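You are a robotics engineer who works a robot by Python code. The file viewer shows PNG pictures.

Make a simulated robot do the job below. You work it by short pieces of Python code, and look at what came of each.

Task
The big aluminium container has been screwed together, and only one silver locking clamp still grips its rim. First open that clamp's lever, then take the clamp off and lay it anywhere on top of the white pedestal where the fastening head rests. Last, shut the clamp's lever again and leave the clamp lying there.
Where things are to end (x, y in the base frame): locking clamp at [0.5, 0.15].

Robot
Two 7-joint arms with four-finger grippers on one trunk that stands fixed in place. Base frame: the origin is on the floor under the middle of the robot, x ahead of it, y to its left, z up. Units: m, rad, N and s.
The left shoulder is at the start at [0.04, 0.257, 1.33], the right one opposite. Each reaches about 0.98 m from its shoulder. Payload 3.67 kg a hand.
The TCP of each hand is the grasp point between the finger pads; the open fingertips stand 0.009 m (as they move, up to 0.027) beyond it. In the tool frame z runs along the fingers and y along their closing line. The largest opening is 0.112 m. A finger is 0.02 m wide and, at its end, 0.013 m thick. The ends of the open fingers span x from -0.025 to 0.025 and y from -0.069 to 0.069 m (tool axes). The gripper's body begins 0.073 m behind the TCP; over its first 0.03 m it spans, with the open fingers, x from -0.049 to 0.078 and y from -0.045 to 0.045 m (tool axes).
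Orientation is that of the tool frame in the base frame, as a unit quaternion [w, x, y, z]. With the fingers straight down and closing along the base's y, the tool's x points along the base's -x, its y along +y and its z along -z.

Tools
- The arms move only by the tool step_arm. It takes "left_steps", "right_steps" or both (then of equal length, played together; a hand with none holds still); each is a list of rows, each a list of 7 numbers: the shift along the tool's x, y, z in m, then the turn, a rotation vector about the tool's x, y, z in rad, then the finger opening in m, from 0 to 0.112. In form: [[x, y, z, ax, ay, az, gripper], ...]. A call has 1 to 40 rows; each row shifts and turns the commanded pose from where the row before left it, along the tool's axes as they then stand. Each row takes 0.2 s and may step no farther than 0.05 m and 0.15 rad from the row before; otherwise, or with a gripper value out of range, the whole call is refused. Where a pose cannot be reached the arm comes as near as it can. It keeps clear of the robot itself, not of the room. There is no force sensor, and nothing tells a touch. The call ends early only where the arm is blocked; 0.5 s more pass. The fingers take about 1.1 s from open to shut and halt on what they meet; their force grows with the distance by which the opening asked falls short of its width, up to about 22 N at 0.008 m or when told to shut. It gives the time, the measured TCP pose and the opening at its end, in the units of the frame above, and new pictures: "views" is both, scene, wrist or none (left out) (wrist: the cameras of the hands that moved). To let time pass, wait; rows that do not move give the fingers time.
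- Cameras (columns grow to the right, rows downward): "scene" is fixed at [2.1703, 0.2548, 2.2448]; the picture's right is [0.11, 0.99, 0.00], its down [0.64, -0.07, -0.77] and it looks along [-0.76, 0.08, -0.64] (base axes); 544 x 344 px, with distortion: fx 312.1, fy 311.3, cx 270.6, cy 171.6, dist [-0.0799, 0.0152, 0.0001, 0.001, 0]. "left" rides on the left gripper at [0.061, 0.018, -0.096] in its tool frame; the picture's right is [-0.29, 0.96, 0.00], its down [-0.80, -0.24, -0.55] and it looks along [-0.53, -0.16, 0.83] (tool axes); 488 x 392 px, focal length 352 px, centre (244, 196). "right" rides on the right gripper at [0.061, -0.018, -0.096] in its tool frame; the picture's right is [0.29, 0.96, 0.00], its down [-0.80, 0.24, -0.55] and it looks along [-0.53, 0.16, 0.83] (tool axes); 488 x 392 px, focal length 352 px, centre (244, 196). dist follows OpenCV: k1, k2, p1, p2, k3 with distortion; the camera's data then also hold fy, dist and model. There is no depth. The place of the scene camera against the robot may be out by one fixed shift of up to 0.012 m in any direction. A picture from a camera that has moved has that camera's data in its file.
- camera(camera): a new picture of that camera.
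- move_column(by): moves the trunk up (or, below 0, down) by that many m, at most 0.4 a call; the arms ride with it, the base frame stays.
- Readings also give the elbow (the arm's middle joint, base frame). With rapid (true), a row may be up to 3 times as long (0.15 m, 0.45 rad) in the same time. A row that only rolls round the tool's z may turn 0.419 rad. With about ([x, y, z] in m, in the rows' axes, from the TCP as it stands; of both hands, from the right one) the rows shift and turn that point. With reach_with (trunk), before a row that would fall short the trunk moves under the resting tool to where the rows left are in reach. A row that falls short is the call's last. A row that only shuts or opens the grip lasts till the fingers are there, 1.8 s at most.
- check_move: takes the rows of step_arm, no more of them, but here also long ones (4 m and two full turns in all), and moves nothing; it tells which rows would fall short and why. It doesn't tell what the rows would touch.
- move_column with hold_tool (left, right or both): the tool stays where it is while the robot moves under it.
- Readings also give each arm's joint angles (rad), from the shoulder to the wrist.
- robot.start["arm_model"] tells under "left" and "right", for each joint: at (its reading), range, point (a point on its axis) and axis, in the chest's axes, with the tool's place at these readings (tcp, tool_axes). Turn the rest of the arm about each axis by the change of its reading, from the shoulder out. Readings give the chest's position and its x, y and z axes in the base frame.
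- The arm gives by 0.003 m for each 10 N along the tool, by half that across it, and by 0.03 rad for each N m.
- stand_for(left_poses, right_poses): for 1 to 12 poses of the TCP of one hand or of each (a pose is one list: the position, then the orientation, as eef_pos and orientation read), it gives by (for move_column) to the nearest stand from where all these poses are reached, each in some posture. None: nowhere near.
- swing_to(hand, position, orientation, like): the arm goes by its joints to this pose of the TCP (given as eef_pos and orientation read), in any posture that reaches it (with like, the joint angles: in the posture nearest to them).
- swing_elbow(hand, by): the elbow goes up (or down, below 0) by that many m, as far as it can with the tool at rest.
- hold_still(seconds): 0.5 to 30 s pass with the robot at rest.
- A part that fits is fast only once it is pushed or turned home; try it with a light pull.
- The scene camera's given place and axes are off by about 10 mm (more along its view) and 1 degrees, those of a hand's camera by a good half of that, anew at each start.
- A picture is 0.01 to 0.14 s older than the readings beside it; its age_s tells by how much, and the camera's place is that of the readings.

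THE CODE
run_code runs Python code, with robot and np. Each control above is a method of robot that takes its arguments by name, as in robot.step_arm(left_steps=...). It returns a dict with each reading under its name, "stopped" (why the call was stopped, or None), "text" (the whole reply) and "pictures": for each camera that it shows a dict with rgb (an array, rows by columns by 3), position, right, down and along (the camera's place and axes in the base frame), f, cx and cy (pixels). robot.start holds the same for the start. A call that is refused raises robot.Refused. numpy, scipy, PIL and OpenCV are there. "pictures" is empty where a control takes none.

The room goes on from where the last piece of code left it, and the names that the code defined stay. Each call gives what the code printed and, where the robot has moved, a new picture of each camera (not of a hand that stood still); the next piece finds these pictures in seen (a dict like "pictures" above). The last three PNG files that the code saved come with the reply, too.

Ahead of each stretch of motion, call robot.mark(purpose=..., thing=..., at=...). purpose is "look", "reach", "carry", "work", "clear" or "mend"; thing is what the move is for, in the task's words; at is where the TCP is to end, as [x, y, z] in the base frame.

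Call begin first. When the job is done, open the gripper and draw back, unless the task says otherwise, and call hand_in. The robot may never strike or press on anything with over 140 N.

Request:
begin()

```text
The code runs in /workdir/runs/start0.
time_s: 0.0
left_eef_pos: [0.3526, -0.0038, 1.5079]
left_orientation: [-0.001, 0.0, 1.0, 0.001]
left_opening: 0.112
left_joint angles: [2.213, 0.351, -1.25, 1.613, -0.876, 2.009, -1.616]
left_elbow: [0.306, 0.3502, 1.5415]
right_eef_pos: [0.048, -0.5805, 1.4689]
right_orientation: [-0.001, -0.001, 1.0, 0.0]
right_opening: 0.1119
right_joint angles: [2.382, -0.066, 0.941, 1.927, 0.565, 1.737, 0.911]
right_elbow: [0.2695, -0.2593, 1.599]
trunk travel left (down, up): [-0.45, 0.064]
chest position: [0.0037, -0.0021, 1.329]
chest axes: [[1.0, 0.0, -0.0031], [0.0, 1.0, 0.0012], [0.0031, -0.0012, 1.0]]
at 0 s; pictures: scene, right, left
```

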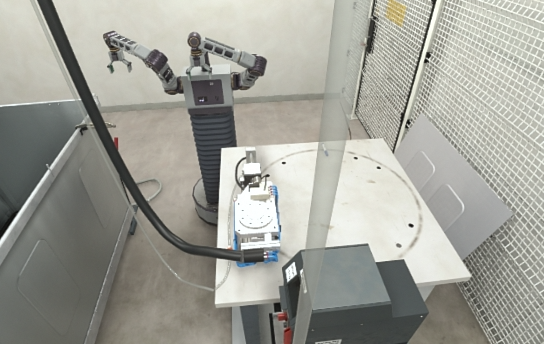

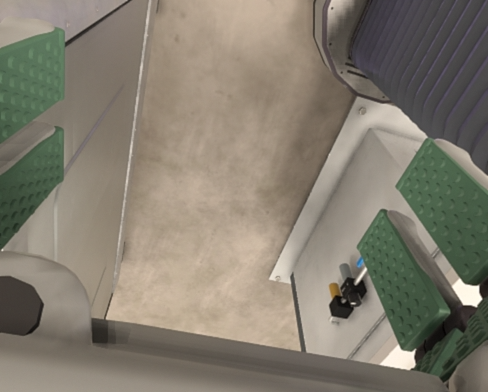

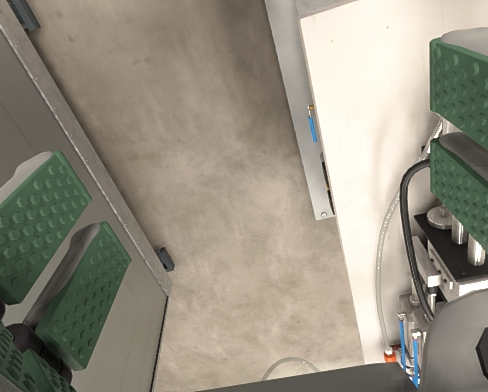

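```python
from PIL import Image
import cv2, json
print(robot.start.keys())
for k,p in robot.start['pictures'].items():
    print(k,{a:b for a,b in p.items() if a!='rgb'}, p['rgb'].shape)
print(robot.start['arm_model'])
s=robot.start['pictures']['scene']['rgb']
Image.fromarray(s).resize((1632,1032),Image.LANCZOS).save('scene_big.png')
Image.fromarray(s[90:190,50:170]).resize((1200,1000),Image.BICUBIC).save('scene_crop.png')
```

```text
dict_keys(['stopped', 'text', 'time_s', 'left_eef_pos', 'left_orientation', 'left_opening', 'left_joint angles', 'left_elbow', 'right_eef_pos', 'right_orientation', 'right_opening', 'right_joint angles', 'right_elbow', 'trunk travel left (down, up)', 'chest position', 'chest axes', 'pictures', 'arm_model'])
scene {'position': array([2.1703, 0.2548, 2.2448]), 'right': array([0.1068, 0.9943, 0.    ]), 'down': array([ 0.6404, -0.0688, -0.765 ]), 'along': array([-0.7606,  0.0817, -0.6441]), 'f': 312.1, 'cx': 270.6, 'cy': 171.6, 'fy': 311.3, 'dist': array([-0.0799,  0.0152,  0.0001,  0.001 ,  0.    ]), 'model': 'radial', 'age_s': 0.098} (344, 544, 3)
right {'position': array([-0.0116, -0.5981,  1.5654]), 'right': array([-0.2878,  0.9577,  0.001 ]), 'down': array([0.7985, 0.2394, 0.5524]), 'along': array([ 0.5287,  0.1597, -0.8336]), 'f': 351.6, 'cx': 244.0, 'cy': 196.0, 'age_s': 0.118} (392, 488, 3)
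left {'position': array([0.2922, 0.0134, 1.6036]), 'right': array([ 2.884e-01,  9.575e-01, -4.000e-04]), 'down': array([ 0.7974, -0.24  ,  0.5537]), 'along': array([ 0.53  , -0.16  , -0.8327]), 'f': 351.6, 'cx': 244.0, 'cy': 196.0, 'age_s': 0.118} (392, 488, 3)
{'left': {'at': [2.21343, 0.35151, -1.24931, 1.61268, -0.8765, 2.00922, -1.61652], 'range': [[-1.15192, 2.96706], [-0.40143, 2.56563], [-2.56563, 2.56563], [0.03491, 2.51327], [-2.86234, 2.86234], [-2.00713, 2.00713], [-3.00197, 3.00197]], 'point': [[0.0359, 0.1827, 0.0008], [0.0359, 0.2581, 0.0007], [0.1149, 0.2945, 0.0603], [0.3017, 0.3506, 0.2137], [0.331, 0.245, 0.287], [0.3416, -0.0006, 0.4028], [0.3419, -0.0007, 0.3478]], 'axis': [[0.0, -1.0, 0.0012], [-0.6018, 0.001, 0.7986], [-0.7498, -0.345, -0.5646], [0.6579, -0.2976, -0.6919], [-0.0392, 0.9039, -0.426], [0.9989, 0.0458, 0.0053], [-0.0053, 0.0015, 1.0]], 'slides': [False, False, False, False, False, False, False], 'tcp': [0.3428, -0.0009, 0.1813], 'tool_axes': [[-1.0, -0.0001, -0.0053], [-0.0001, 1.0, -0.0015], [0.0053, -0.0015, -1.0]]}, 'right': {'at': [2.38272, -0.0665, 0.94056, 1.92667, 0.56618, 1.73678, 0.91019], 'range': [[-1.15192, 2.96706], [-0.40143, 2.56563], [-2.56563, 2.56563], [0.03491, 2.51327], [-2.86234, 2.86234], [-2.00713, 2.00713], [-3.00197, 3.00197]], 'point': [[0.0359, -0.1795, 0.0012], [0.0358, -0.2549, 0.0013], [0.108, -0.2478, 0.0779], [0.2637, -0.2573, 0.2709], [0.2026, -0.3639, 0.3188], [0.0379, -0.5754, 0.3632], [0.0382, -0.5755, 0.3082]], 'axis': [[0.0, -1.0, 0.0012], [0.7277, -0.0008, -0.6859], [0.6844, 0.0673, 0.726], [0.6148, -0.5886, -0.5249], [-0.6059, -0.7786, 0.1634], [0.7897, -0.6135, 0.005], [0.0051, -0.0016, -1.0]], 'slides': [False, False, False, False, False, False, False], 'tcp': [0.0391, -0.5758, 0.1417], 'tool_axes':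 [[-1.0, -0.0001, -0.0051], [-0.0001, 1.0, -0.0016], [0.0051, -0.0016, -1.0]]}}
at 0 s; pictures: scene_big.png, scene_crop.png
```

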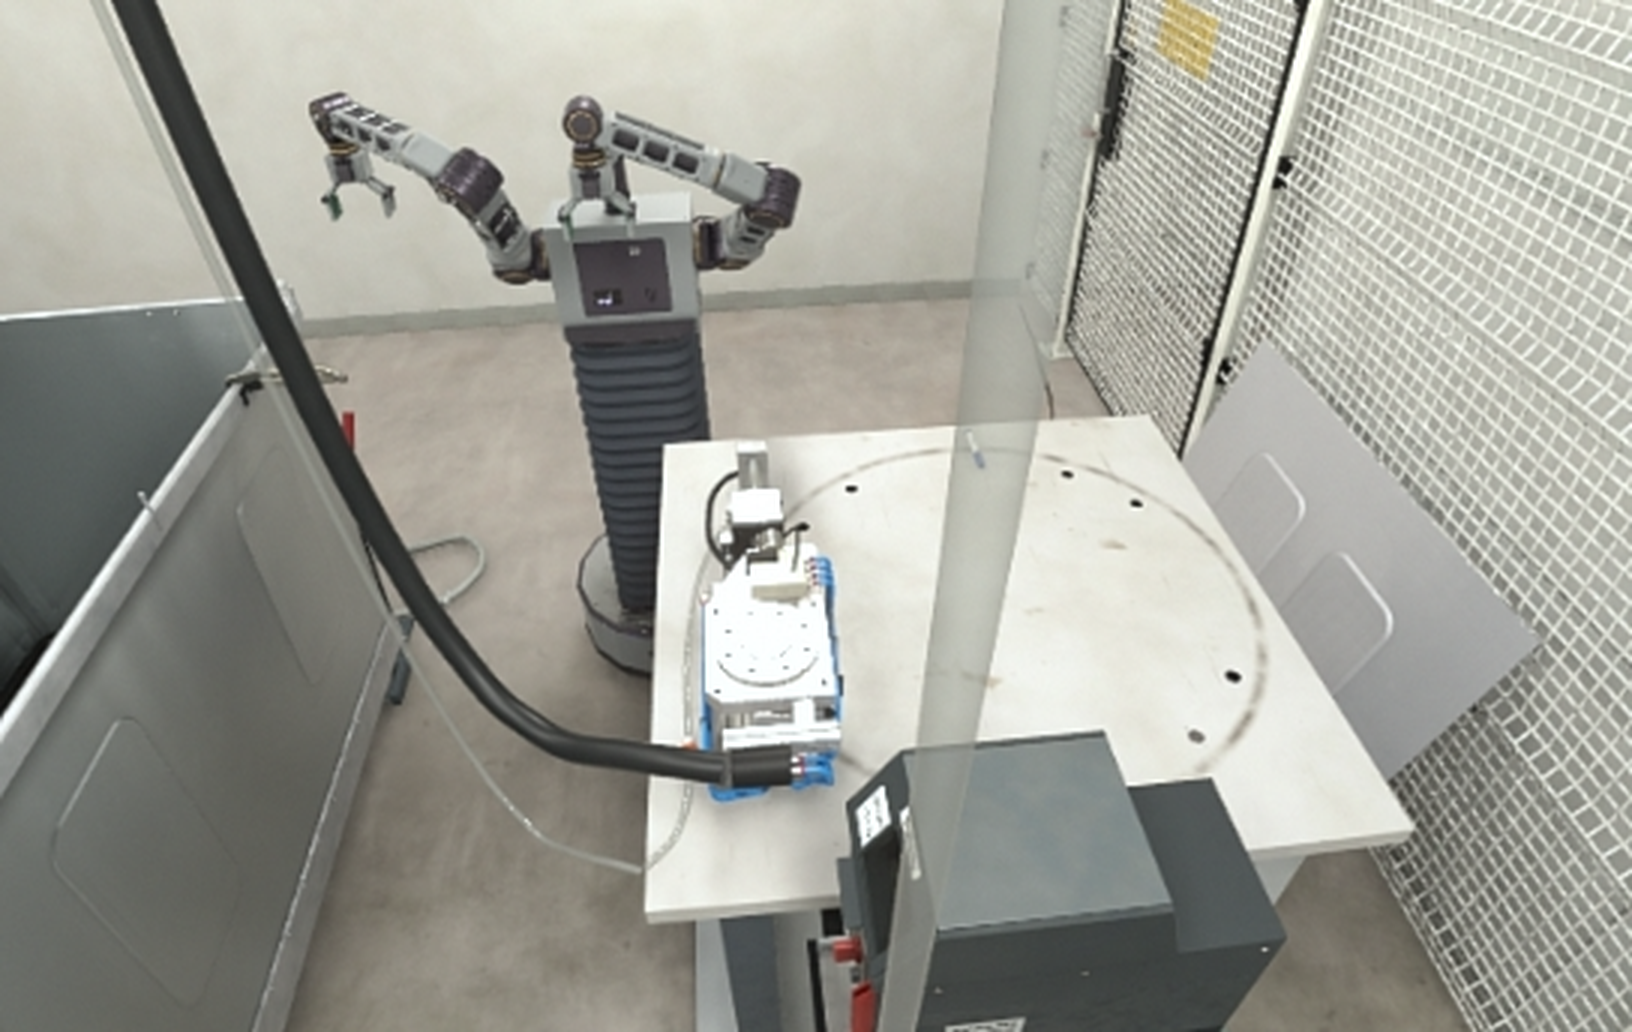

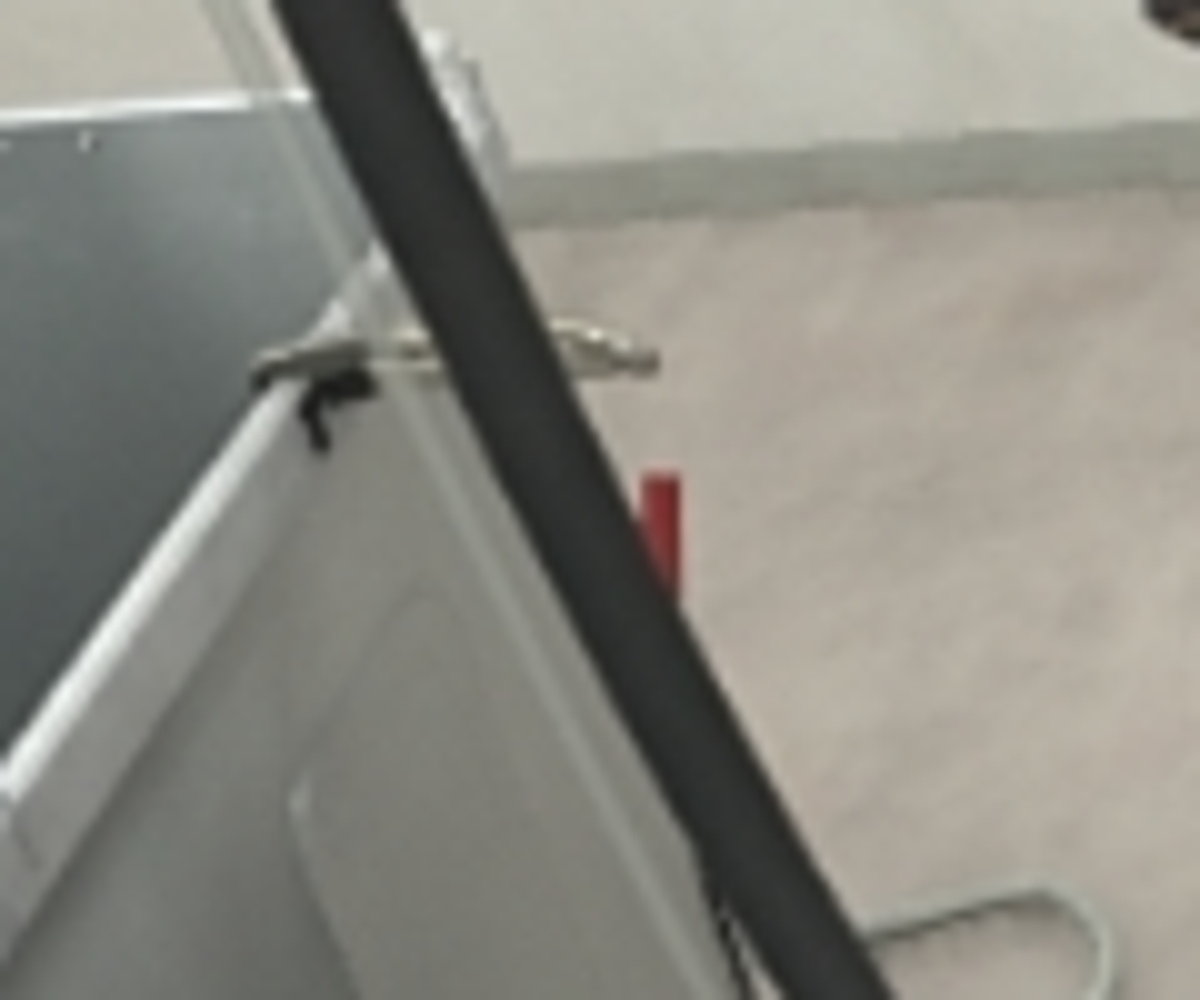

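```python
from scipy.spatial.transform import Rotation as Rot
np.set_printoptions(precision=4,suppress=True)
def ray(p,u,v):
    fx=p['f']; fy=p.get('fy',fx)
    if 'dist' in p:
        K=np.array([[fx,0,p['cx']],[0,fy,p['cy']],[0,0,1.]])
        x,y=cv2.undistortPoints(np.array([[[u,v]]],float),K,np.array(p['dist']))[0,0]
    else: x,y=(u-p['cx'])/fx,(v-p['cy'])/fy
    d=x*np.array(p['right'])+y*np.array(p['down'])+np.array(p['along'])
    return np.array(p['position']),d/np.linalg.norm(d)
def hit(p,u,v,axis,val):
    o,d=ray(p,u,v); return o+d*(val-o[axis])/d[axis]
def proj(p,X):
    X=np.atleast_2d(X)-np.array(p['position'])
    c=np.stack([X@p['right'],X@p['down'],X@p['along']],1)
    x=c[:,0]/c[:,2];y=c[:,1]/c[:,2]
    if 'dist' in p:
        k1,k2,p1,p2,k3=p['dist'];r2=x*x+y*y;s=1+k1*r2+k2*r2*r2
        x,y=x*s+2*p1*x*y+p2*(r2+2*x*x),y*s+p1*(r2+2*y*y)+2*p2*x*y
    return np.stack([x*p['f']+p['cx'],y*p.get('fy',p['f'])+p['cy']],1)
def tri(obs):
    A=np.zeros((3,3));b=np.zeros(3)
    rs=[ray(*o) for o in obs]
    for o,d in rs:
        M=np.eye(3)-np.outer(d,d);A+=M;b+=M@o
    X=np.linalg.solve(A,b)
    return X,[round(float(np.linalg.norm(np.cross(X-o,d))),4) for o,d in rs]
def crop(p,x0,y0,x1,y1,name,sc=None,pts=None,grid=20):
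    img=p['rgb'] if isinstance(p,dict) else p
    if sc is None: sc=int(min(1400/(x1-x0),1100/(y1-y0)))
    im=cv2.resize(np.ascontiguousarray(img[y0:y1,x0:x1]),None,fx=sc,fy=sc,interpolation=cv2.INTER_CUBIC)
    if grid:
        for x in range((x0//grid+1)*grid,x1,grid):
            X=int((x-x0+.5)*sc);cv2.line(im,(X,0),(X,10),(255,255,0),1);cv2.putText(im,str(x),(X-12,24),0,0.45,(255,255,0),1)
        for y in range((y0//grid+1)*grid,y1,grid):
            Y=int((y-y0+.5)*sc);cv2.line(im,(0,Y),(10,Y),(255,255,0),1);cv2.putText(im,str(y),(12,Y+4),0,0.45,(255,255,0),1)
    if pts is not None:
        for u,v in pts: cv2.circle(im,(int((u-x0+.5)*sc),int((v-y0+.5)*sc)),3,(255,0,0),-1)
    Image.fromarray(im).save(name)
P0=robot.start['pictures']
crop(P0['left'],0,0,488,392,'l.png',3)
crop(P0['right'],0,0,488,392,'r.png',3)
# average scene pictures
ims=[robot.camera(camera='scene')['pictures']['scene']['rgb'].astype(float) for i in range(6)]
S0=dict(P0['scene']);S0['rgb']=np.mean(ims,0).astype(np.uint8)
crop(S0,60,90,140,170,'s.png',13,grid=10)
for z in (0,):
  print(hit(P0['left'],165,290,2,0),hit(P0['left'],148,390,2,0),hit(P0['left'],0,40,2,0), hit(P0['left'],165,260,2,0))
  print(hit(P0['right'],150,10,2,0),hit(P0['right'],112,310,2,0))
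  print(hit(S0,133,225,2,0),hit(S0,93,340,2,0))
```

```text
[ 1.8813 -1.0156  0.    ] [ 3.0037 -1.6717  0.    ] [ 0.2566 -1.0546  0.    ] [ 1.6296 -0.9043  0.    ]
[ 0.2431 -0.9081  0.    ] [ 2.1294 -0.8903  0.    ]
[ 0.1596 -0.834   0.    ] [ 1.2122 -0.8952  0.    ]
at 0 s; pictures: l.png, r.png, s.png
```

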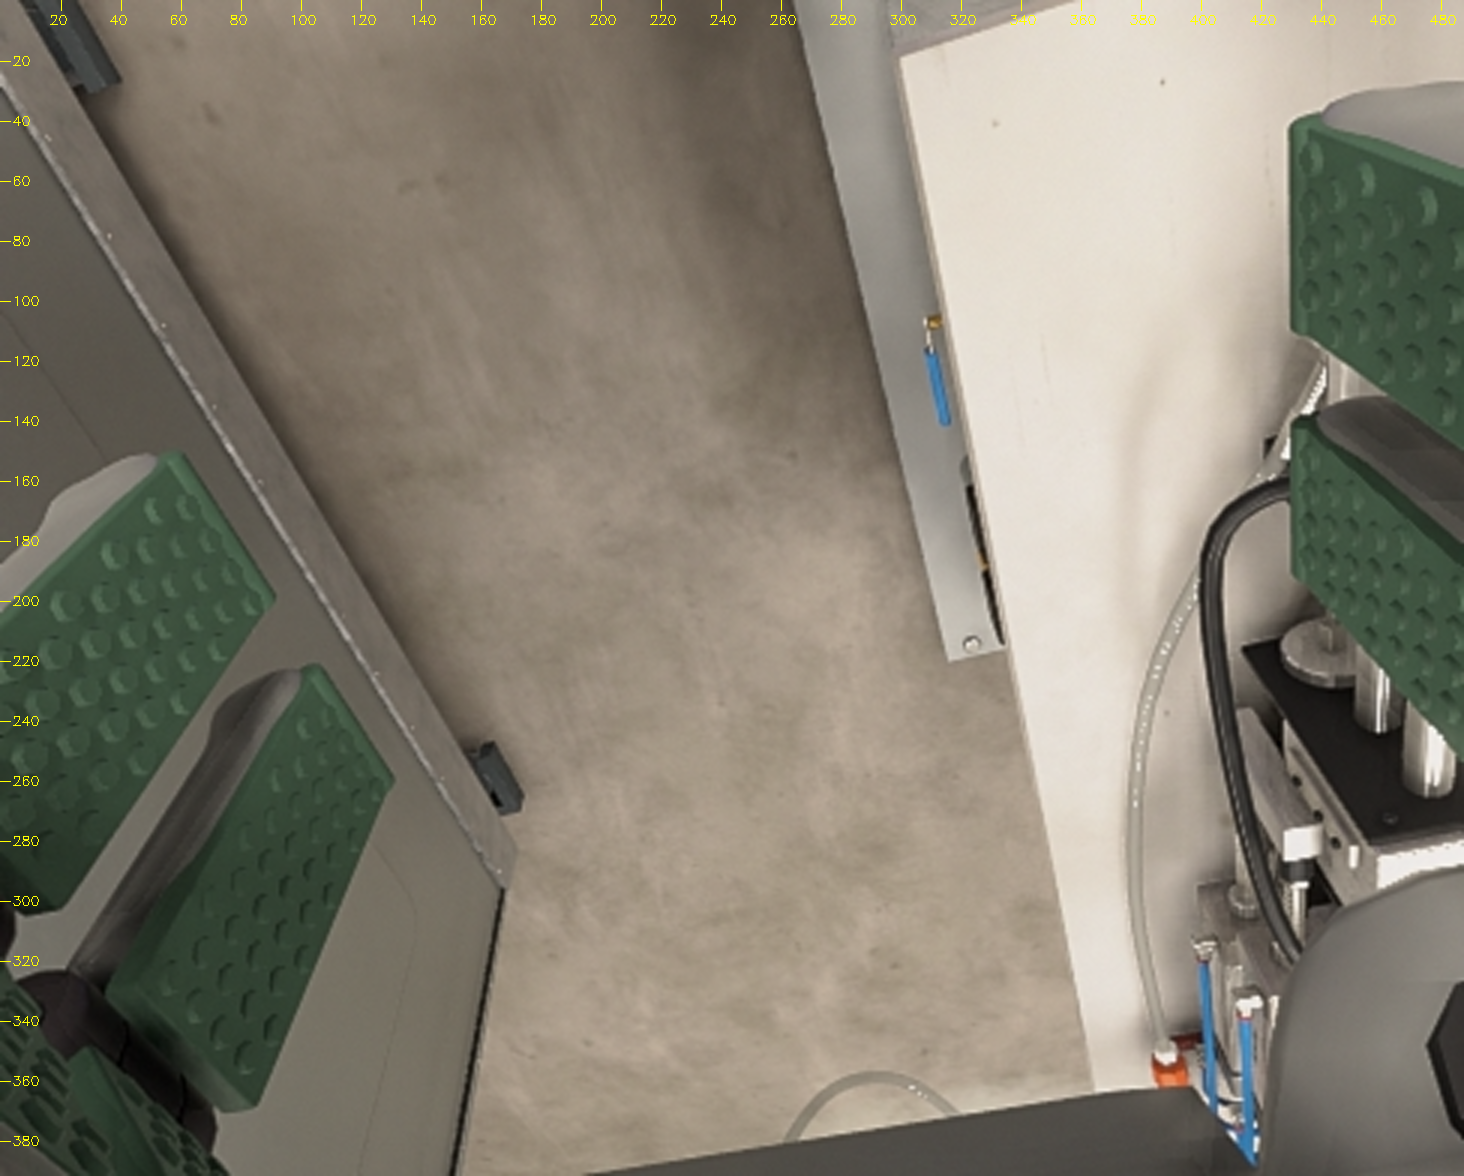

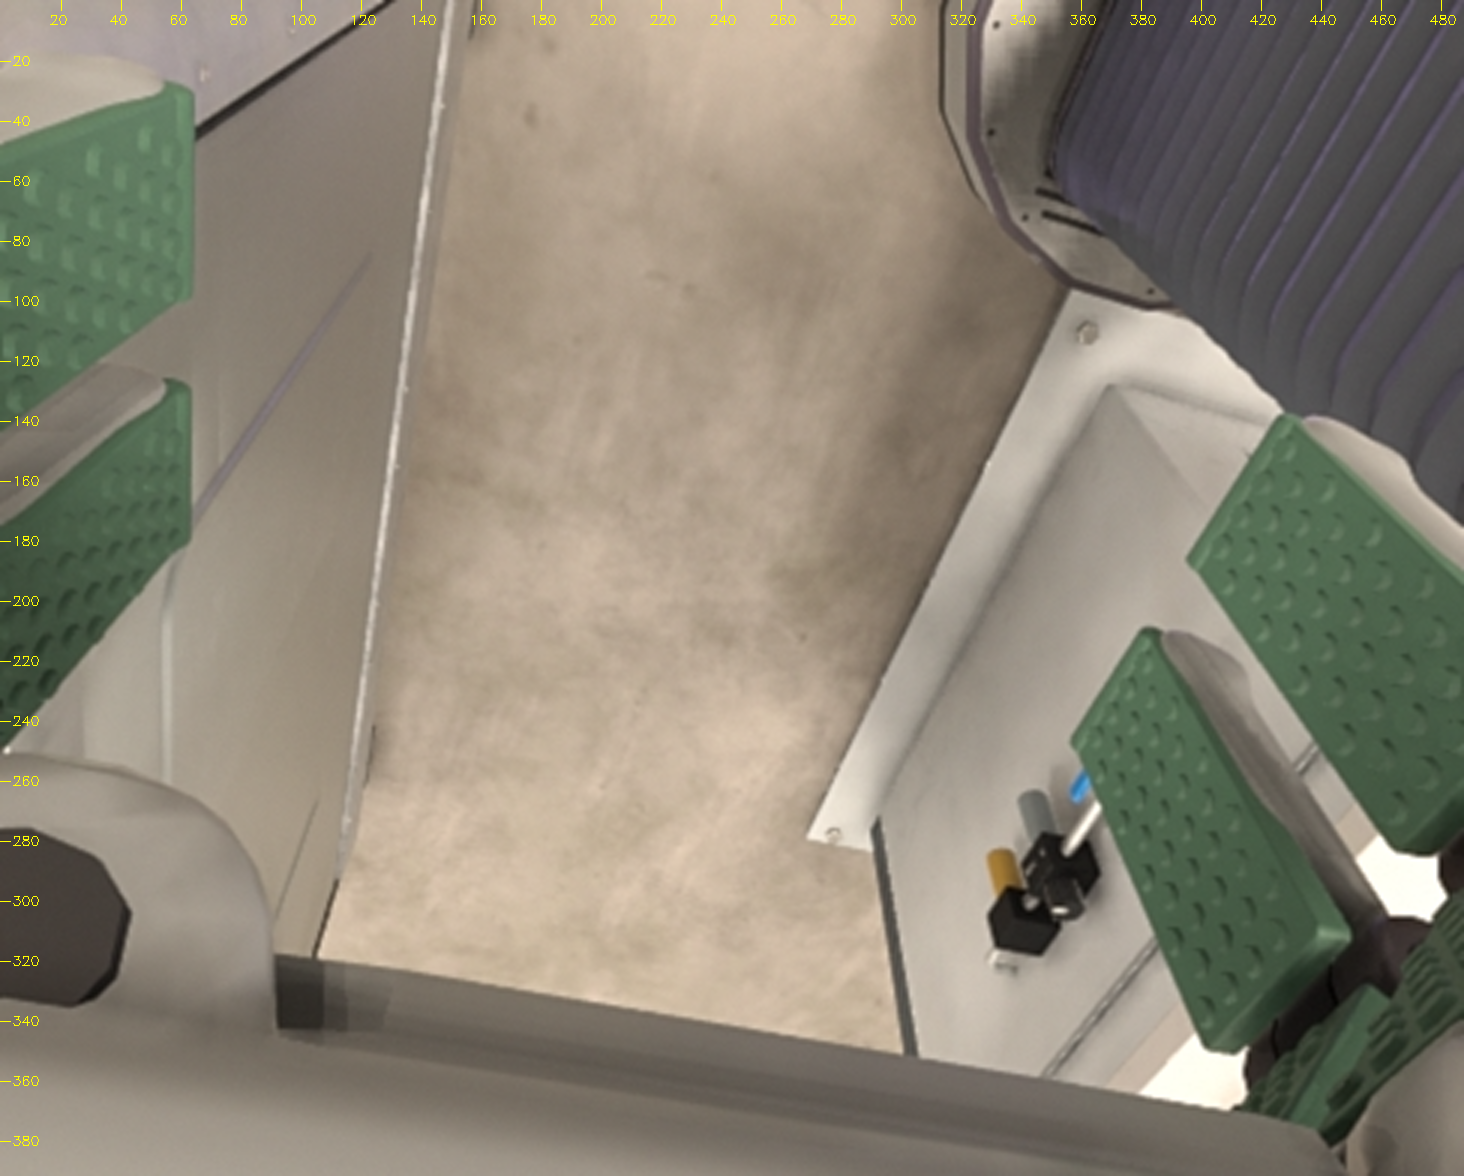

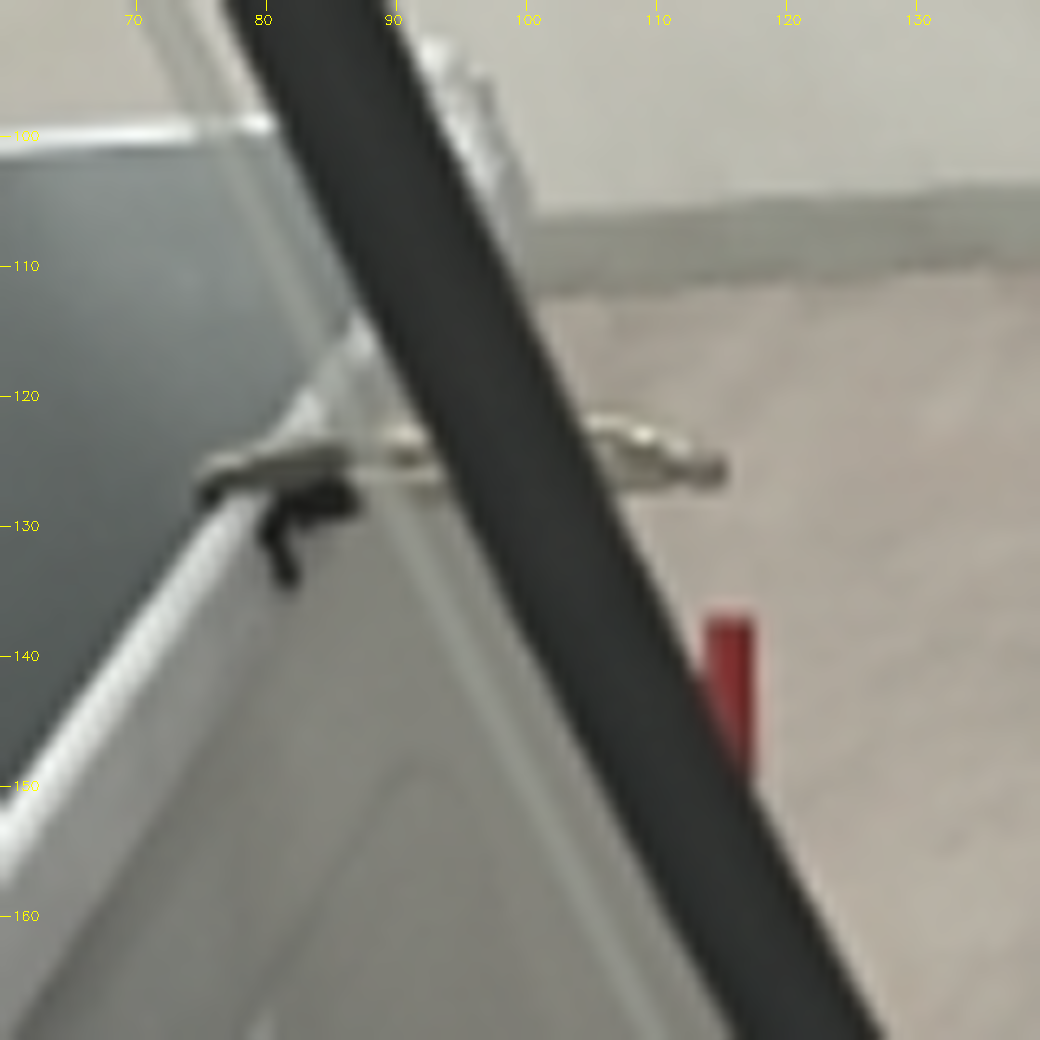

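```python
def plane(p,a,b):
    o,d1=ray(p,*a);_,d2=ray(p,*b);n=np.cross(d1,d2);n/=np.linalg.norm(n);return n,n@o
def line2(pl1,pl2,axis,vals):
    out=[]
    for v in vals:
        e=np.zeros(3);e[axis]=1
        out.append(np.linalg.solve(np.array([pl1[0],pl2[0],e]),[pl1[1],pl2[1],v]))
    return np.array(out)
a=plane(P0['left'],(0,25),(167,295));b=plane(P0['right'],(149,0),(113,290))
print(line2(a,b,0,[0.3,1.0,1.7]))
print('corner',tri([(P0['left'],167,295),(P0['right'],113,291)]))
print('bolt',tri([(P0['left'],323,214),(P0['right'],277,278)]))
for y in (-0.8,-0.83,-0.86,-0.89):
    print(y,hit(S0,78,128,1,y),hit(S0,60,153,1,y),hit(S0,0,238,1,y),hit(S0,88,114,1,y))
print('table corner',tri([(P0['left'],299,19),(S0,221,148.3)]))
```

```text
[[ 0.3    -0.8688  0.2308]
 [ 1.     -0.8586  0.2505]
 [ 1.7    -0.8484  0.2702]]
corner (array([ 1.677 , -0.8637,  0.2272]), [0.0157, 0.0157])
bolt (array([ 1.5945,  0.1063, -0.0633]), [0.0125, 0.0125])
-0.8 [ 0.3806 -0.8     1.2091] [ 0.6604 -0.8     1.2157] [ 1.2883 -0.8     1.2343] [ 0.1947 -0.8     1.2063]
-0.83 [ 0.3297 -0.83    1.1797] [ 0.6175 -0.83    1.1864] [ 1.2633 -0.83    1.2055] [ 0.1385 -0.83    1.1768]
-0.86 [ 0.2788 -0.86    1.1502] [ 0.5745 -0.86    1.1571] [ 1.2382 -0.86    1.1768] [ 0.0823 -0.86    1.1473]
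-0.89 [ 0.2279 -0.89    1.1208] [ 0.5316 -0.89    1.1279] [ 1.2131 -0.89    1.148 ] [ 0.0261 -0.89    1.1177]
table corner (array([0.3886, 0.088 , 0.9767]), [0.0123, 0.0123])
at 0 s; pictures: none, as the robot has not moved
```

```python
for name,uv in (('tail',(115,125.5)),('jaw',(75,127))):
    o,d=ray(S0,*uv)
    for t in np.arange(1.4,2.9,0.1):
        X=o+d*t
        print(name,round(t,1),X,proj(P0['right'],X)[0].round(),proj(P0['left'],X)[0].round())
print(proj(S0,[robot.start['right_eef_pos'],robot.start['left_eef_pos'],robot.start['right_elbow'],robot.start['left_elbow']]))
crop(S0,90,20,290,110,'s.png',7,grid=10,pts=proj(S0,[robot.start['right_eef_pos'],robot.start['left_eef_pos'],robot.start['right_elbow'],robot.start['left_elbow']]))
crop(S0,0,80,160,344,'s2.png',4,grid=20)
```

```text
tail 1.4 [ 1.0431 -0.2584  1.5921] [257. 755.] [210. 709.]
tail 1.5 [ 0.9626 -0.295   1.5455] [250. 705.] [165. 643.]
tail 1.6 [ 0.8821 -0.3317  1.4988] [243. 652.] [120. 579.]
tail 1.7 [ 0.8016 -0.3684  1.4522] [235. 598.] [ 76. 514.]
tail 1.8 [ 0.721  -0.405   1.4056] [227. 542.] [ 32. 451.]
tail 1.9 [ 0.6405 -0.4417  1.359 ] [219. 484.] [-12. 388.]
tail 2.0 [ 0.56   -0.4783  1.3123] [211. 424.] [-55. 325.]
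tail 2.1 [ 0.4795 -0.515   1.2657] [202. 362.] [-97. 263.]
tail 2.2 [ 0.399  -0.5516  1.2191] [193. 297.] [-140.  202.]
tail 2.3 [ 0.3185 -0.5883  1.1725] [184. 230.] [-182.  141.]
tail 2.4 [ 0.238  -0.625   1.1258] [174. 160.] [-224.   81.]
tail 2.5 [ 0.1574 -0.6616  1.0792] [164.  88.] [-265.   21.]
tail 2.6 [ 0.0769 -0.6983  1.0326] [154.  13.] [-306.  -39.]
tail 2.7 [-0.0036 -0.7349  0.986 ] [143. -66.] [-347.  -97.]
tail 2.8 [-0.0841 -0.7716  0.9394] [ 131. -147.] [-387. -156.]
jaw 1.4 [ 1.0925 -0.3902  1.6264] [170. 795.] [128. 756.]
jaw 1.5 [ 1.0155 -0.4362  1.5823] [155. 746.] [ 79. 696.]
jaw 1.6 [ 0.9385 -0.4823  1.5381] [139. 695.] [ 31. 637.]
jaw 1.7 [ 0.8615 -0.5284  1.4939] [122. 641.] [-16. 580.]
jaw 1.8 [ 0.7846 -0.5744  1.4498] [105. 586.] [-62. 522.]
jaw 1.9 [ 0.7076 -0.6205  1.4056] [ 86. 527.] [-108.  466.]
jaw 2.0 [ 0.6306 -0.6666  1.3614] [ 67. 467.] [-153.  411.]
jaw 2.1 [ 0.5536 -0.7127  1.3173] [ 47. 403.] [-198.  356.]
jaw 2.2 [ 0.4766 -0.7587  1.2731] [ 26. 336.] [-242.  302.]
jaw 2.3 [ 0.3996 -0.8048  1.2289] [  5. 266.] [-285.  248.]
jaw 2.4 [ 0.3226 -0.8509  1.1848] [-18. 193.] [-328.  196.]
jaw 2.5 [ 0.2457 -0.8969  1.1406] [-43. 116.] [-370.  144.]
jaw 2.6 [ 0.1687 -0.943   1.0964] [-68.  35.] [-412.   93.]
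jaw 2.7 [ 0.0917 -0.9891  1.0523] [-95. -51.] [-453.   42.]
jaw 2.8 [ 0.0147 -1.0351  1.0081] [-123. -141.] [-494.   -8.]
[[114.2293  67.0663]
 [194.9433  74.124 ]
 [151.0508  56.6703]
 [253.4969  62.953 ]]
at 0 s; pictures: s.png, s2.png
```

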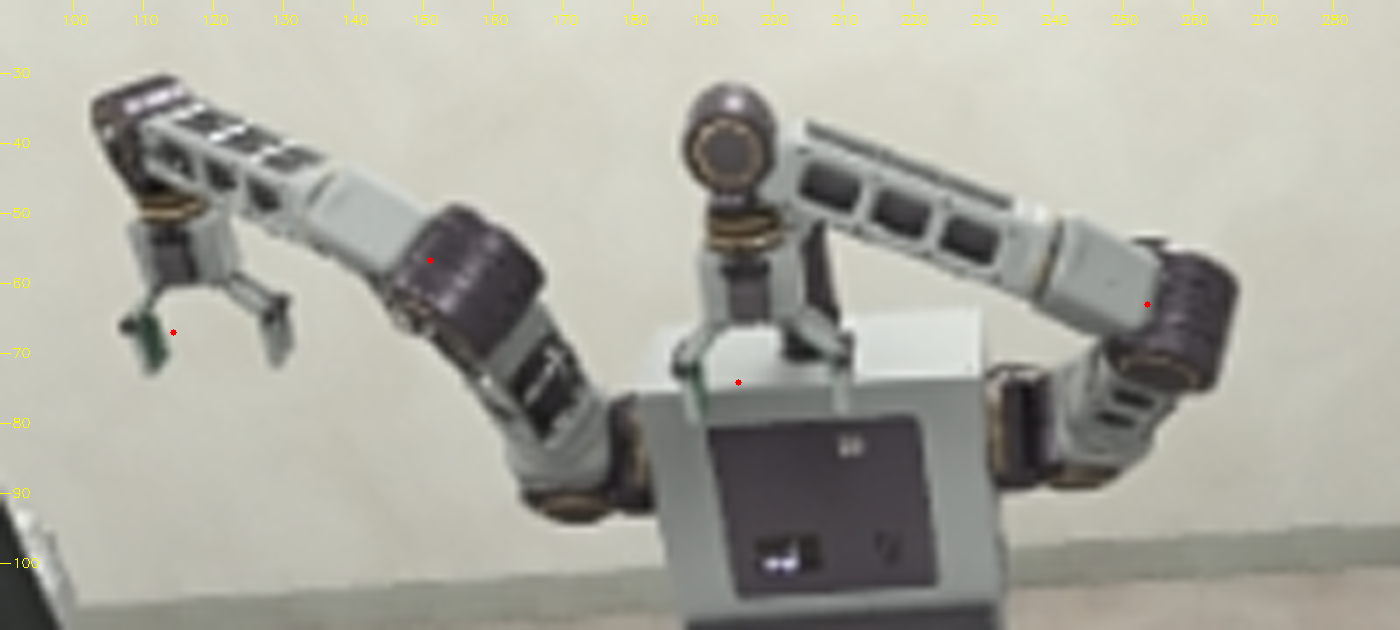

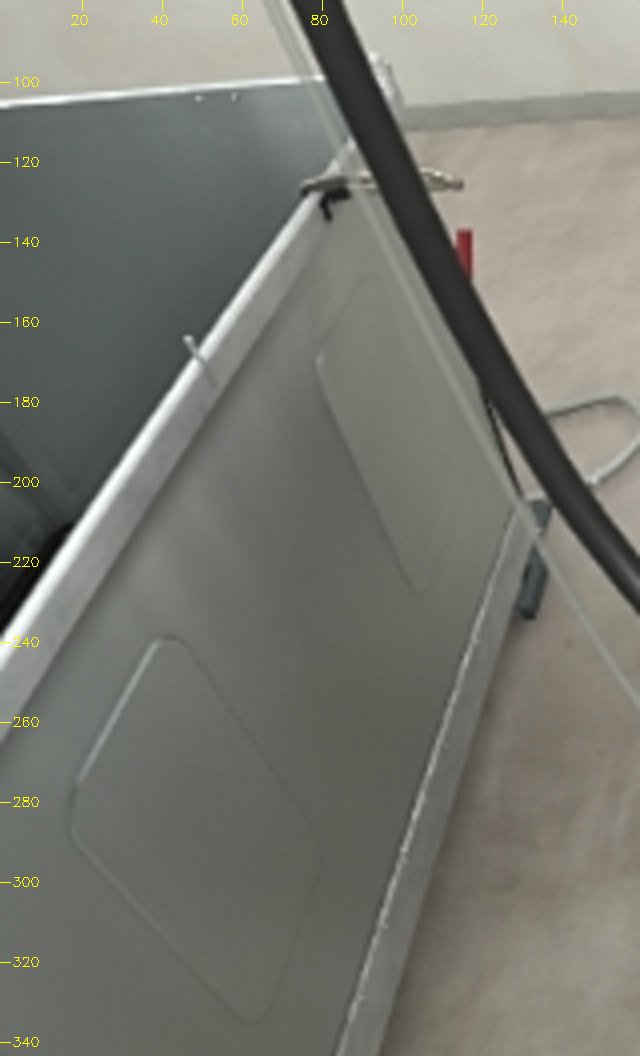

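```python
from scipy.optimize import least_squares
def rotcam(p,rv,dp=(0,0,0)):
    q=dict(p);R=Rot.from_rotvec(rv).as_matrix()
    for k in('right','down','along'):q[k]=R@np.array(p[k])
    q['position']=np.array(p['position'])+dp;return q
C=np.array(robot.start['chest position']);CA=np.array(robot.start['chest axes'])
am=robot.start['arm_model']
def ch(p): return C+CA.T@np.array(p)
pts=[robot.start['right_eef_pos'],robot.start['left_eef_pos'],ch(am['left']['point'][5])+[0.035,0,0],robot.start['right_elbow'],robot.start['left_elbow']]
print(ch(am['left']['tcp']),ch(am['right']['tcp']))
uv=np.array([(120,69.5),(199.3,77.3),(193.3,40.5),(157,59.5),(258.5,65.5)])
f=lambda x:np.r_[(proj(rotcam(S0,x),pts)-uv).ravel(),x*30]
r=least_squares(f,np.zeros(3));print(r.x,r.fun)
S1=rotcam(S0,r.x)
for y in (-0.8,-0.83,-0.86,-0.89):
    print(y,hit(S1,78,128,1,y),hit(S1,60,153,1,y),hit(S1,0,238,1,y),hit(S1,88,114,1,y))
print('table corner',tri([(P0['left'],299,19),(S1,221,148.3)]))
c=plane(S1,(128,207),(84,340))
print(line2(a,c,0,[0.3,1.0,1.7]),line2(b,c,0,[0.3,1.0,1.7]))
```

```text
[ 0.3471 -0.0032  1.5092] [ 0.0432 -0.5781  1.4699]
[-0.0051  0.0087  0.0127] [-0.1018  0.2694  0.5164 -0.4908  0.5801  0.0211 -0.626  -0.0235 -0.3806
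  0.2041 -0.1538  0.2611  0.3807]
-0.8 [ 0.4313 -0.8     1.2564] [ 0.699  -0.8     1.2571] [ 1.3064 -0.8     1.2625] [ 0.2544 -0.8     1.2574]
-0.83 [ 0.3819 -0.83    1.2282] [ 0.6572 -0.83    1.229 ] [ 1.2819 -0.83    1.2346] [ 0.1999 -0.83    1.2293]
-0.86 [ 0.3324 -0.86    1.2001] [ 0.6154 -0.86    1.2009] [ 1.2573 -0.86    1.2067] [ 0.1454 -0.86    1.2012]
-0.89 [ 0.283 -0.89   1.172] [ 0.5735 -0.89    1.1728] [ 1.2327 -0.89    1.1787] [ 0.0909 -0.89    1.1731]
table corner (array([0.3866, 0.0726, 1.0002]), [0.0008, 0.0008])
[[ 0.3    -0.8355  0.2826]
 [ 1.     -0.8184  0.313 ]
 [ 1.7    -0.8013  0.3434]] [[ 0.3    -0.8714  0.2179]
 [ 1.     -0.8618  0.2349]
 [ 1.7    -0.8521  0.252 ]]
at 0 s; pictures: none, as the robot has not moved
```

```python
def q2R(q): return Rot.from_quat([q[1],q[2],q[3],q[0]])
def R2q(R): q=R.as_quat(); return [q[3],q[0],q[1],q[2]]
st=robot.start
cmd={h:[np.array(st[h+'_eef_pos']),q2R(st[h+'_orientation']),0.112] for h in('left','right')}
last=st
def mkrows(start,poses):
    p,R=start[0].copy(),start[1];rows=[]
    for P,Q,g in poses:
        rows.append([float(x) for x in (*R.inv().apply(P-p),*(R.inv()*Q).as_rotvec(),g)]);p,R=np.array(P),Q
    return rows
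def seg(a,b,n=None,vl=0.04,va=0.12,ease=True):
    p0,R0,g0=a;p1,R1,g1=b;p1=np.array(p1,float)
    rv=(R0.inv()*R1).as_rotvec()
    if n is None:
        n=max(np.linalg.norm(p1-p0)/vl,np.linalg.norm(rv)/va,1)
        n=int(np.ceil(n*(1.15 if ease else 1)))+(1 if ease else 0)
    w=np.ones(n)
    if ease and n>=3: w[0]=w[-1]=0.5
    s=np.cumsum(w)/w.sum()
    return [(p0+(p1-p0)*t,R0*Rot.from_rotvec(rv*t),g0+(g1-g0)*t) for t in s]
def show(r):
    for h in('left','right'):
        print(h,np.array(r[h+'_eef_pos']),np.array(r[h+'_orientation']),'open',r[h+'_opening'],'err',(np.array(r[h+'_eef_pos'])-cmd[h][0]).round(4),(cmd[h][1].inv()*q2R(r[h+'_orientation'])).as_rotvec().round(3))
        print('   j',r[h+'_joint angles'],'elbow',r[h+'_elbow'])
    print('t',r['time_s'],'stopped',r['stopped'],'chest',r['chest position'])
def play(left=None,right=None,views='both',**kw):
    global last
    a={}
    if left: a['left_steps']=mkrows(cmd['left'],left)
    if right: a['right_steps']=mkrows(cmd['right'],right)
    r=robot.step_arm(views=views,**a,**kw)
    for h,ps in(('left',left),('right',right)):
        if ps: cmd[h]=[np.array(ps[-1][0]),ps[-1][1],ps[-1][2]]
    last=r;show(r);return r
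def check(left=None,right=None):
    a={}
    if left: a['left_steps']=mkrows(cmd['left'],left)
    if right: a['right_steps']=mkrows(cmd['right'],right)
    r=robot.check_move(**a);print(r['text']);return r
Rdown=q2R([0,0,1,0])
ps=seg(cmd['right'],([0.27,-0.56,1.50],Rdown,0.112))
check(right=ps)
robot.mark(purpose='reach',thing='locking clamp',at=[0.27,-0.56,1.50])
r=play(right=ps)
A1=r['pictures']['right'];SA1=r['pictures']['scene']
crop(A1,0,0,488,392,'r.png',3)
```

```text
every row is in reach
left [ 0.3523 -0.0036  1.5077] [-0.001  0.     1.     0.001] open 0.112 err [-0.0003  0.0002 -0.0002] [0. 0. 0.]
   j [2.213, 0.351, -1.248, 1.614, -0.874, 2.009, -1.613] elbow [0.307, 0.3513, 1.5432]
right [ 0.2702 -0.5582  1.5   ] [0.    0.    1.    0.001] open 0.1119 err [0.0002 0.0018 0.    ] [-0.002 -0.     0.   ]
   j [2.178, -0.23, 1.1, 1.709, 0.834, 1.993, 1.353] elbow [0.3191, -0.2037, 1.5402]
t 2.8 stopped None chest [0.0051, -0.0015, 1.3294]
at 3 s; pictures: scene, right, r.png
```

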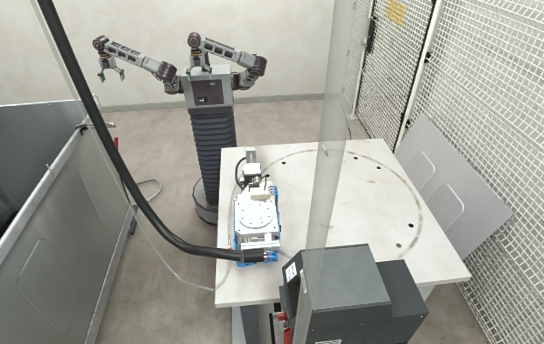

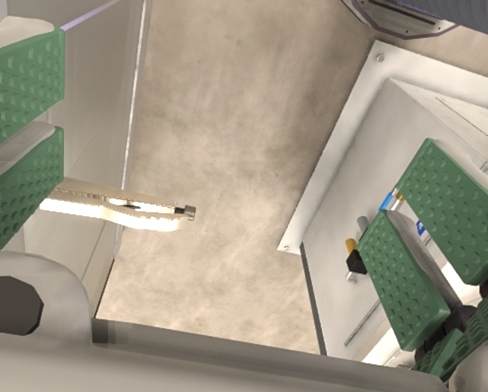

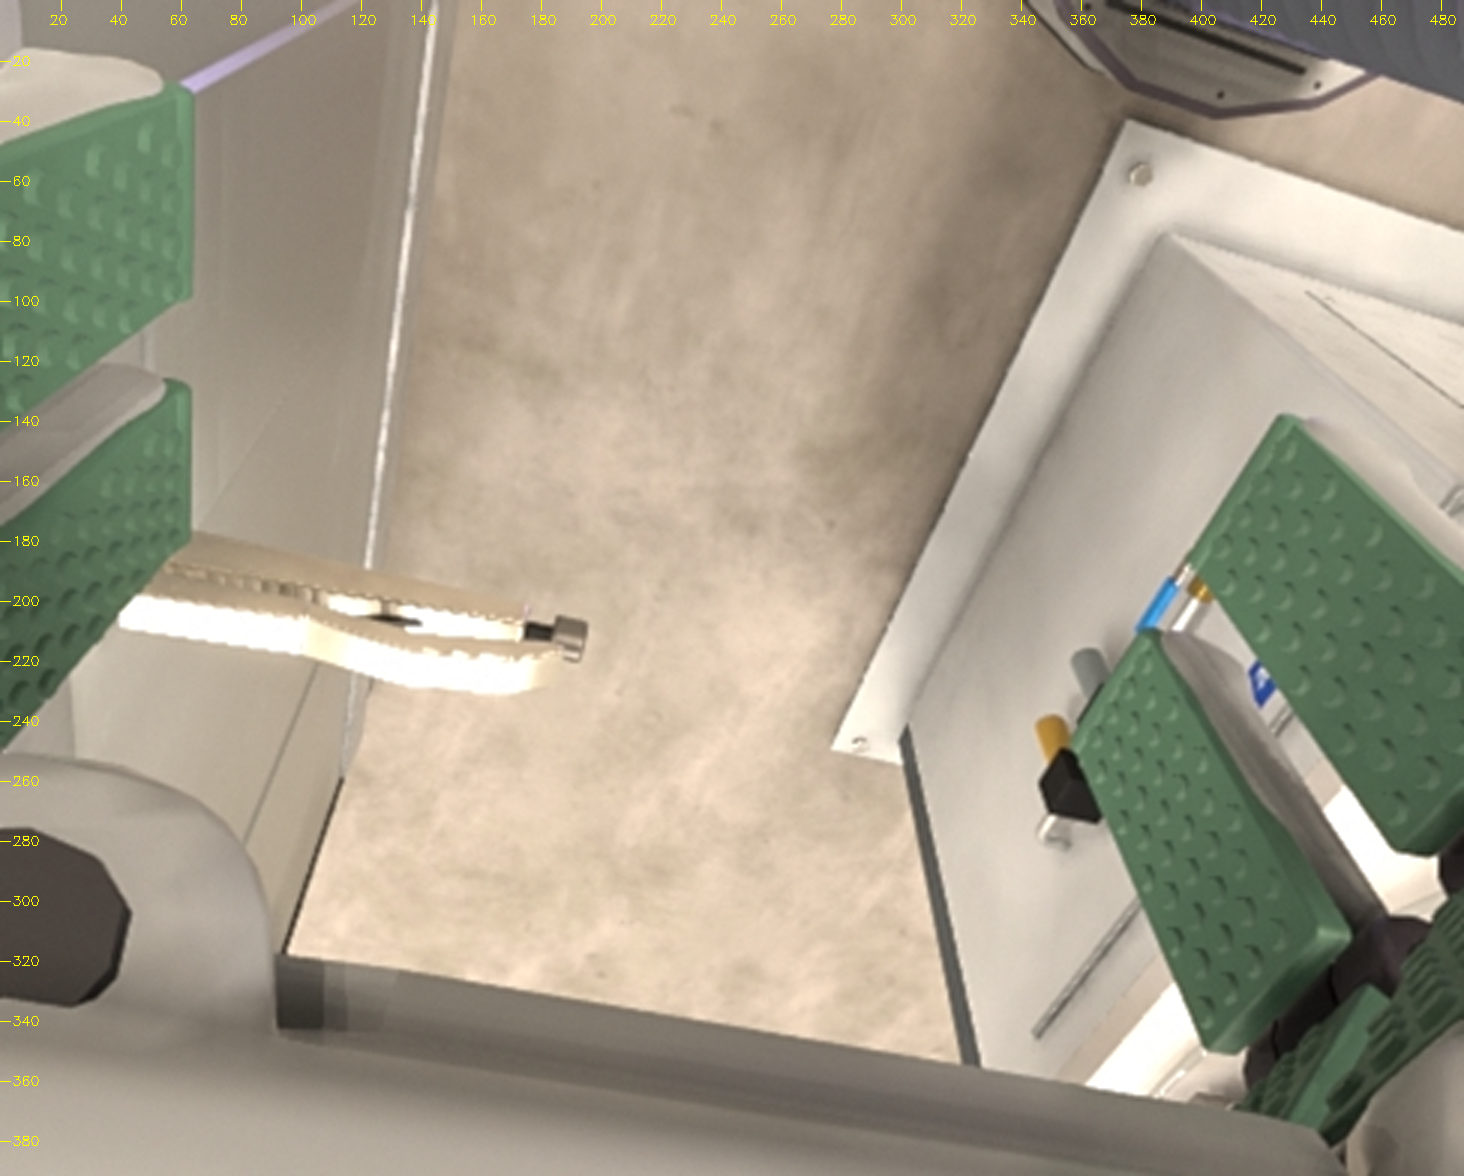

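```python
crop(A1,30,160,210,250,'r.png',8,grid=10)
print('screw',tri([(A1,194,213),(S1,115.5,125.7)]))
print('lever hump',tri([(A1,150,223),(S1,106,122.3)]))
print(A1['position'])
```

```text
screw (array([ 0.4565, -0.5558,  1.269 ]), [0.0051, 0.0051])
lever hump (array([ 0.4605, -0.6014,  1.2997]), [0.003, 0.003])
[ 0.2099 -0.5748  1.597 ]
at 3 s; pictures: r.png
```

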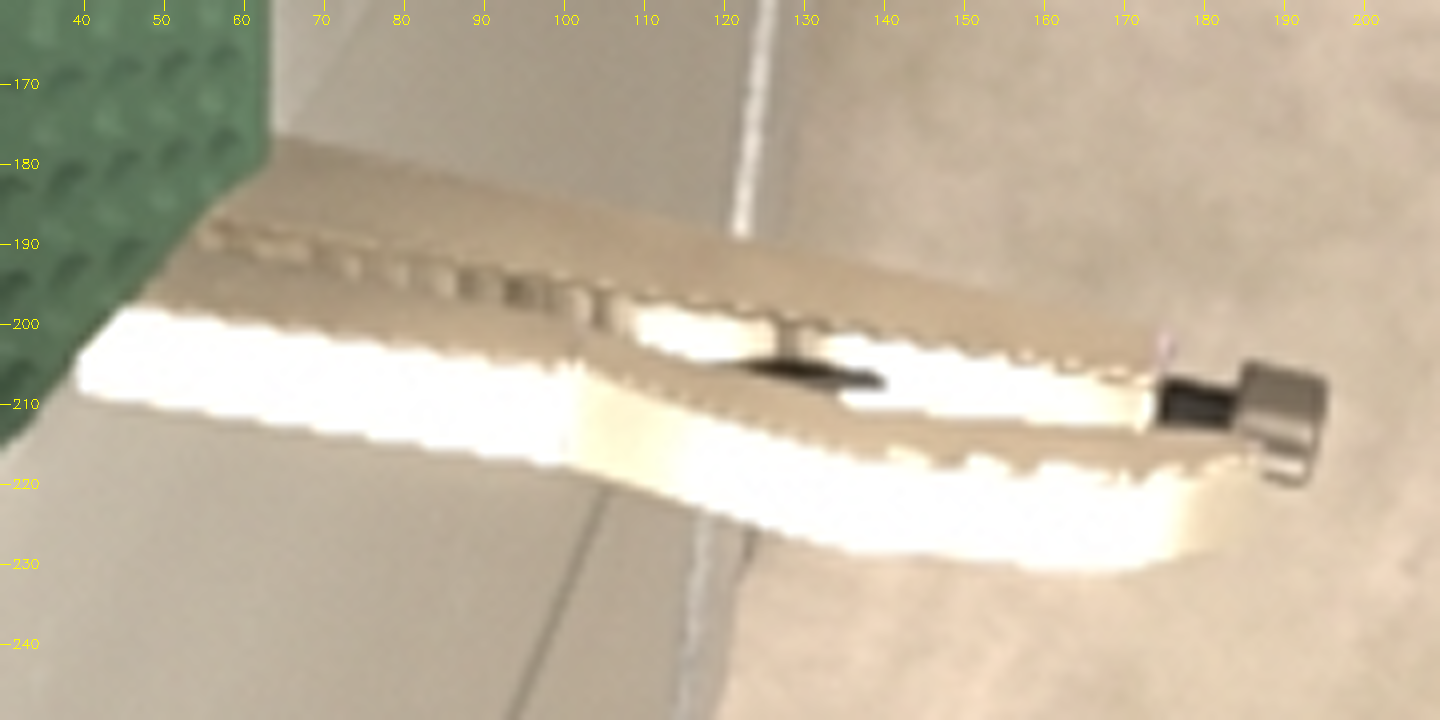

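```python
def Rz(a): return Rot.from_euler('z',a,degrees=True)
def Ry(a): return Rot.from_euler('y',a,degrees=True)
def Rx(a): return Rot.from_euler('x',a,degrees=True)
def camat(h,P,R):
    p0=P0[h];Rt=q2R(st[h+'_orientation']);pt=np.array(st[h+'_eef_pos']);M=R*Rt.inv()
    q={k:M.apply(p0[k]) for k in('right','down','along')};q['position']=np.array(P)+M.apply(p0['position']-pt)
    q.update(f=p0['f'],cx=244.,cy=196.);return q
print(hit(S1,75,127,0,0.458),hit(S1,82,135,0,0.458),hit(S1,79,129,0,0.458),hit(S1,93,93,1,-0.78))
Rv=Rz(-14)*Ry(-42)*Rdown;Pv=np.array([0.29,-0.66,1.345])
print(Rv.as_matrix())
c=camat('right',Pv,Rv);print(c['position'],proj(c,[[0.458,-0.555,1.27],[0.458,-0.81,1.28],[0.458,-0.77,1.22],[0.458,-0.6,1.3]]))
ps=seg(cmd['right'],(Pv,Rv,0.112))
check(right=ps)
```

```text
[ 0.458  -0.7994  1.28  ] [ 0.458  -0.7783  1.2196] [ 0.458  -0.7804  1.264 ] [ 0.1252 -0.78    1.3476]
[[-0.7211  0.2419  0.6493]
 [ 0.1798  0.9703 -0.1619]
 [-0.6691  0.     -0.7431]]
[ 0.1801 -0.6506  1.3766] [[391.9671 186.3009]
 [ 93.0366 145.6959]
 [155.2341  92.7538]
 [332.4535 211.4439]]
every row is in reach
at 3 s; pictures: scene
```

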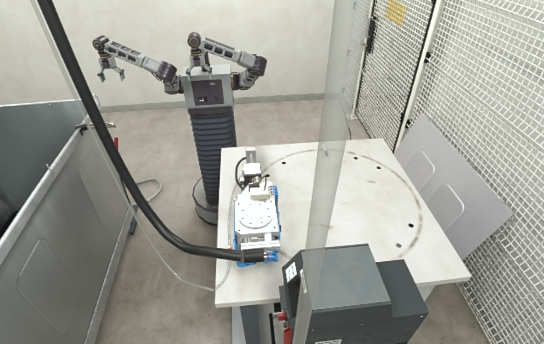

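```python
Rv=Rz(-12)*Ry(-46)*Rdown;Pv=np.array([0.29,-0.655,1.335])
c=camat('right',Pv,Rv);print(c['position'],proj(c,[[0.458,-0.555,1.27],[0.458,-0.81,1.28],[0.458,-0.77,1.22],[0.458,-0.6,1.3]]))
ps=seg(cmd['right'],(Pv,Rv,0.112))
robot.mark(purpose='look',thing='locking clamp',at=Pv.tolist())
r=play(right=ps)
A2=r['pictures']['right'];SA2=r['pictures']['scene']
crop(A2,0,0,488,392,'r.png',3)
```

```text
[ 0.1779 -0.649   1.3589] [[380.5047 183.8891]
 [ 78.384  135.2318]
 [142.6603  80.5255]
 [320.1192 208.2108]]
left [ 0.3523 -0.0038  1.5078] [-0.001  0.     1.     0.001] open 0.112 err [-0.0003  0.     -0.0001] [0. 0. 0.]
   j [2.213, 0.353, -1.248, 1.614, -0.874, 2.011, -1.614] elbow [0.3053, 0.3481, 1.543]
right [ 0.2892 -0.6539  1.336 ] [ 0.389  0.097  0.915 -0.043] open 0.1119 err [-0.0008  0.0011  0.001 ] [ 0.005 -0.001 -0.   ]
   j [2.271, -0.068, 1.389, 2.189, 1.63, 1.635, 1.183] elbow [0.3081, -0.2668, 1.5629]
t 5.1 stopped None chest [0.0047, -0.0022, 1.3287]
at 5 s; pictures: scene, right, r.png
```

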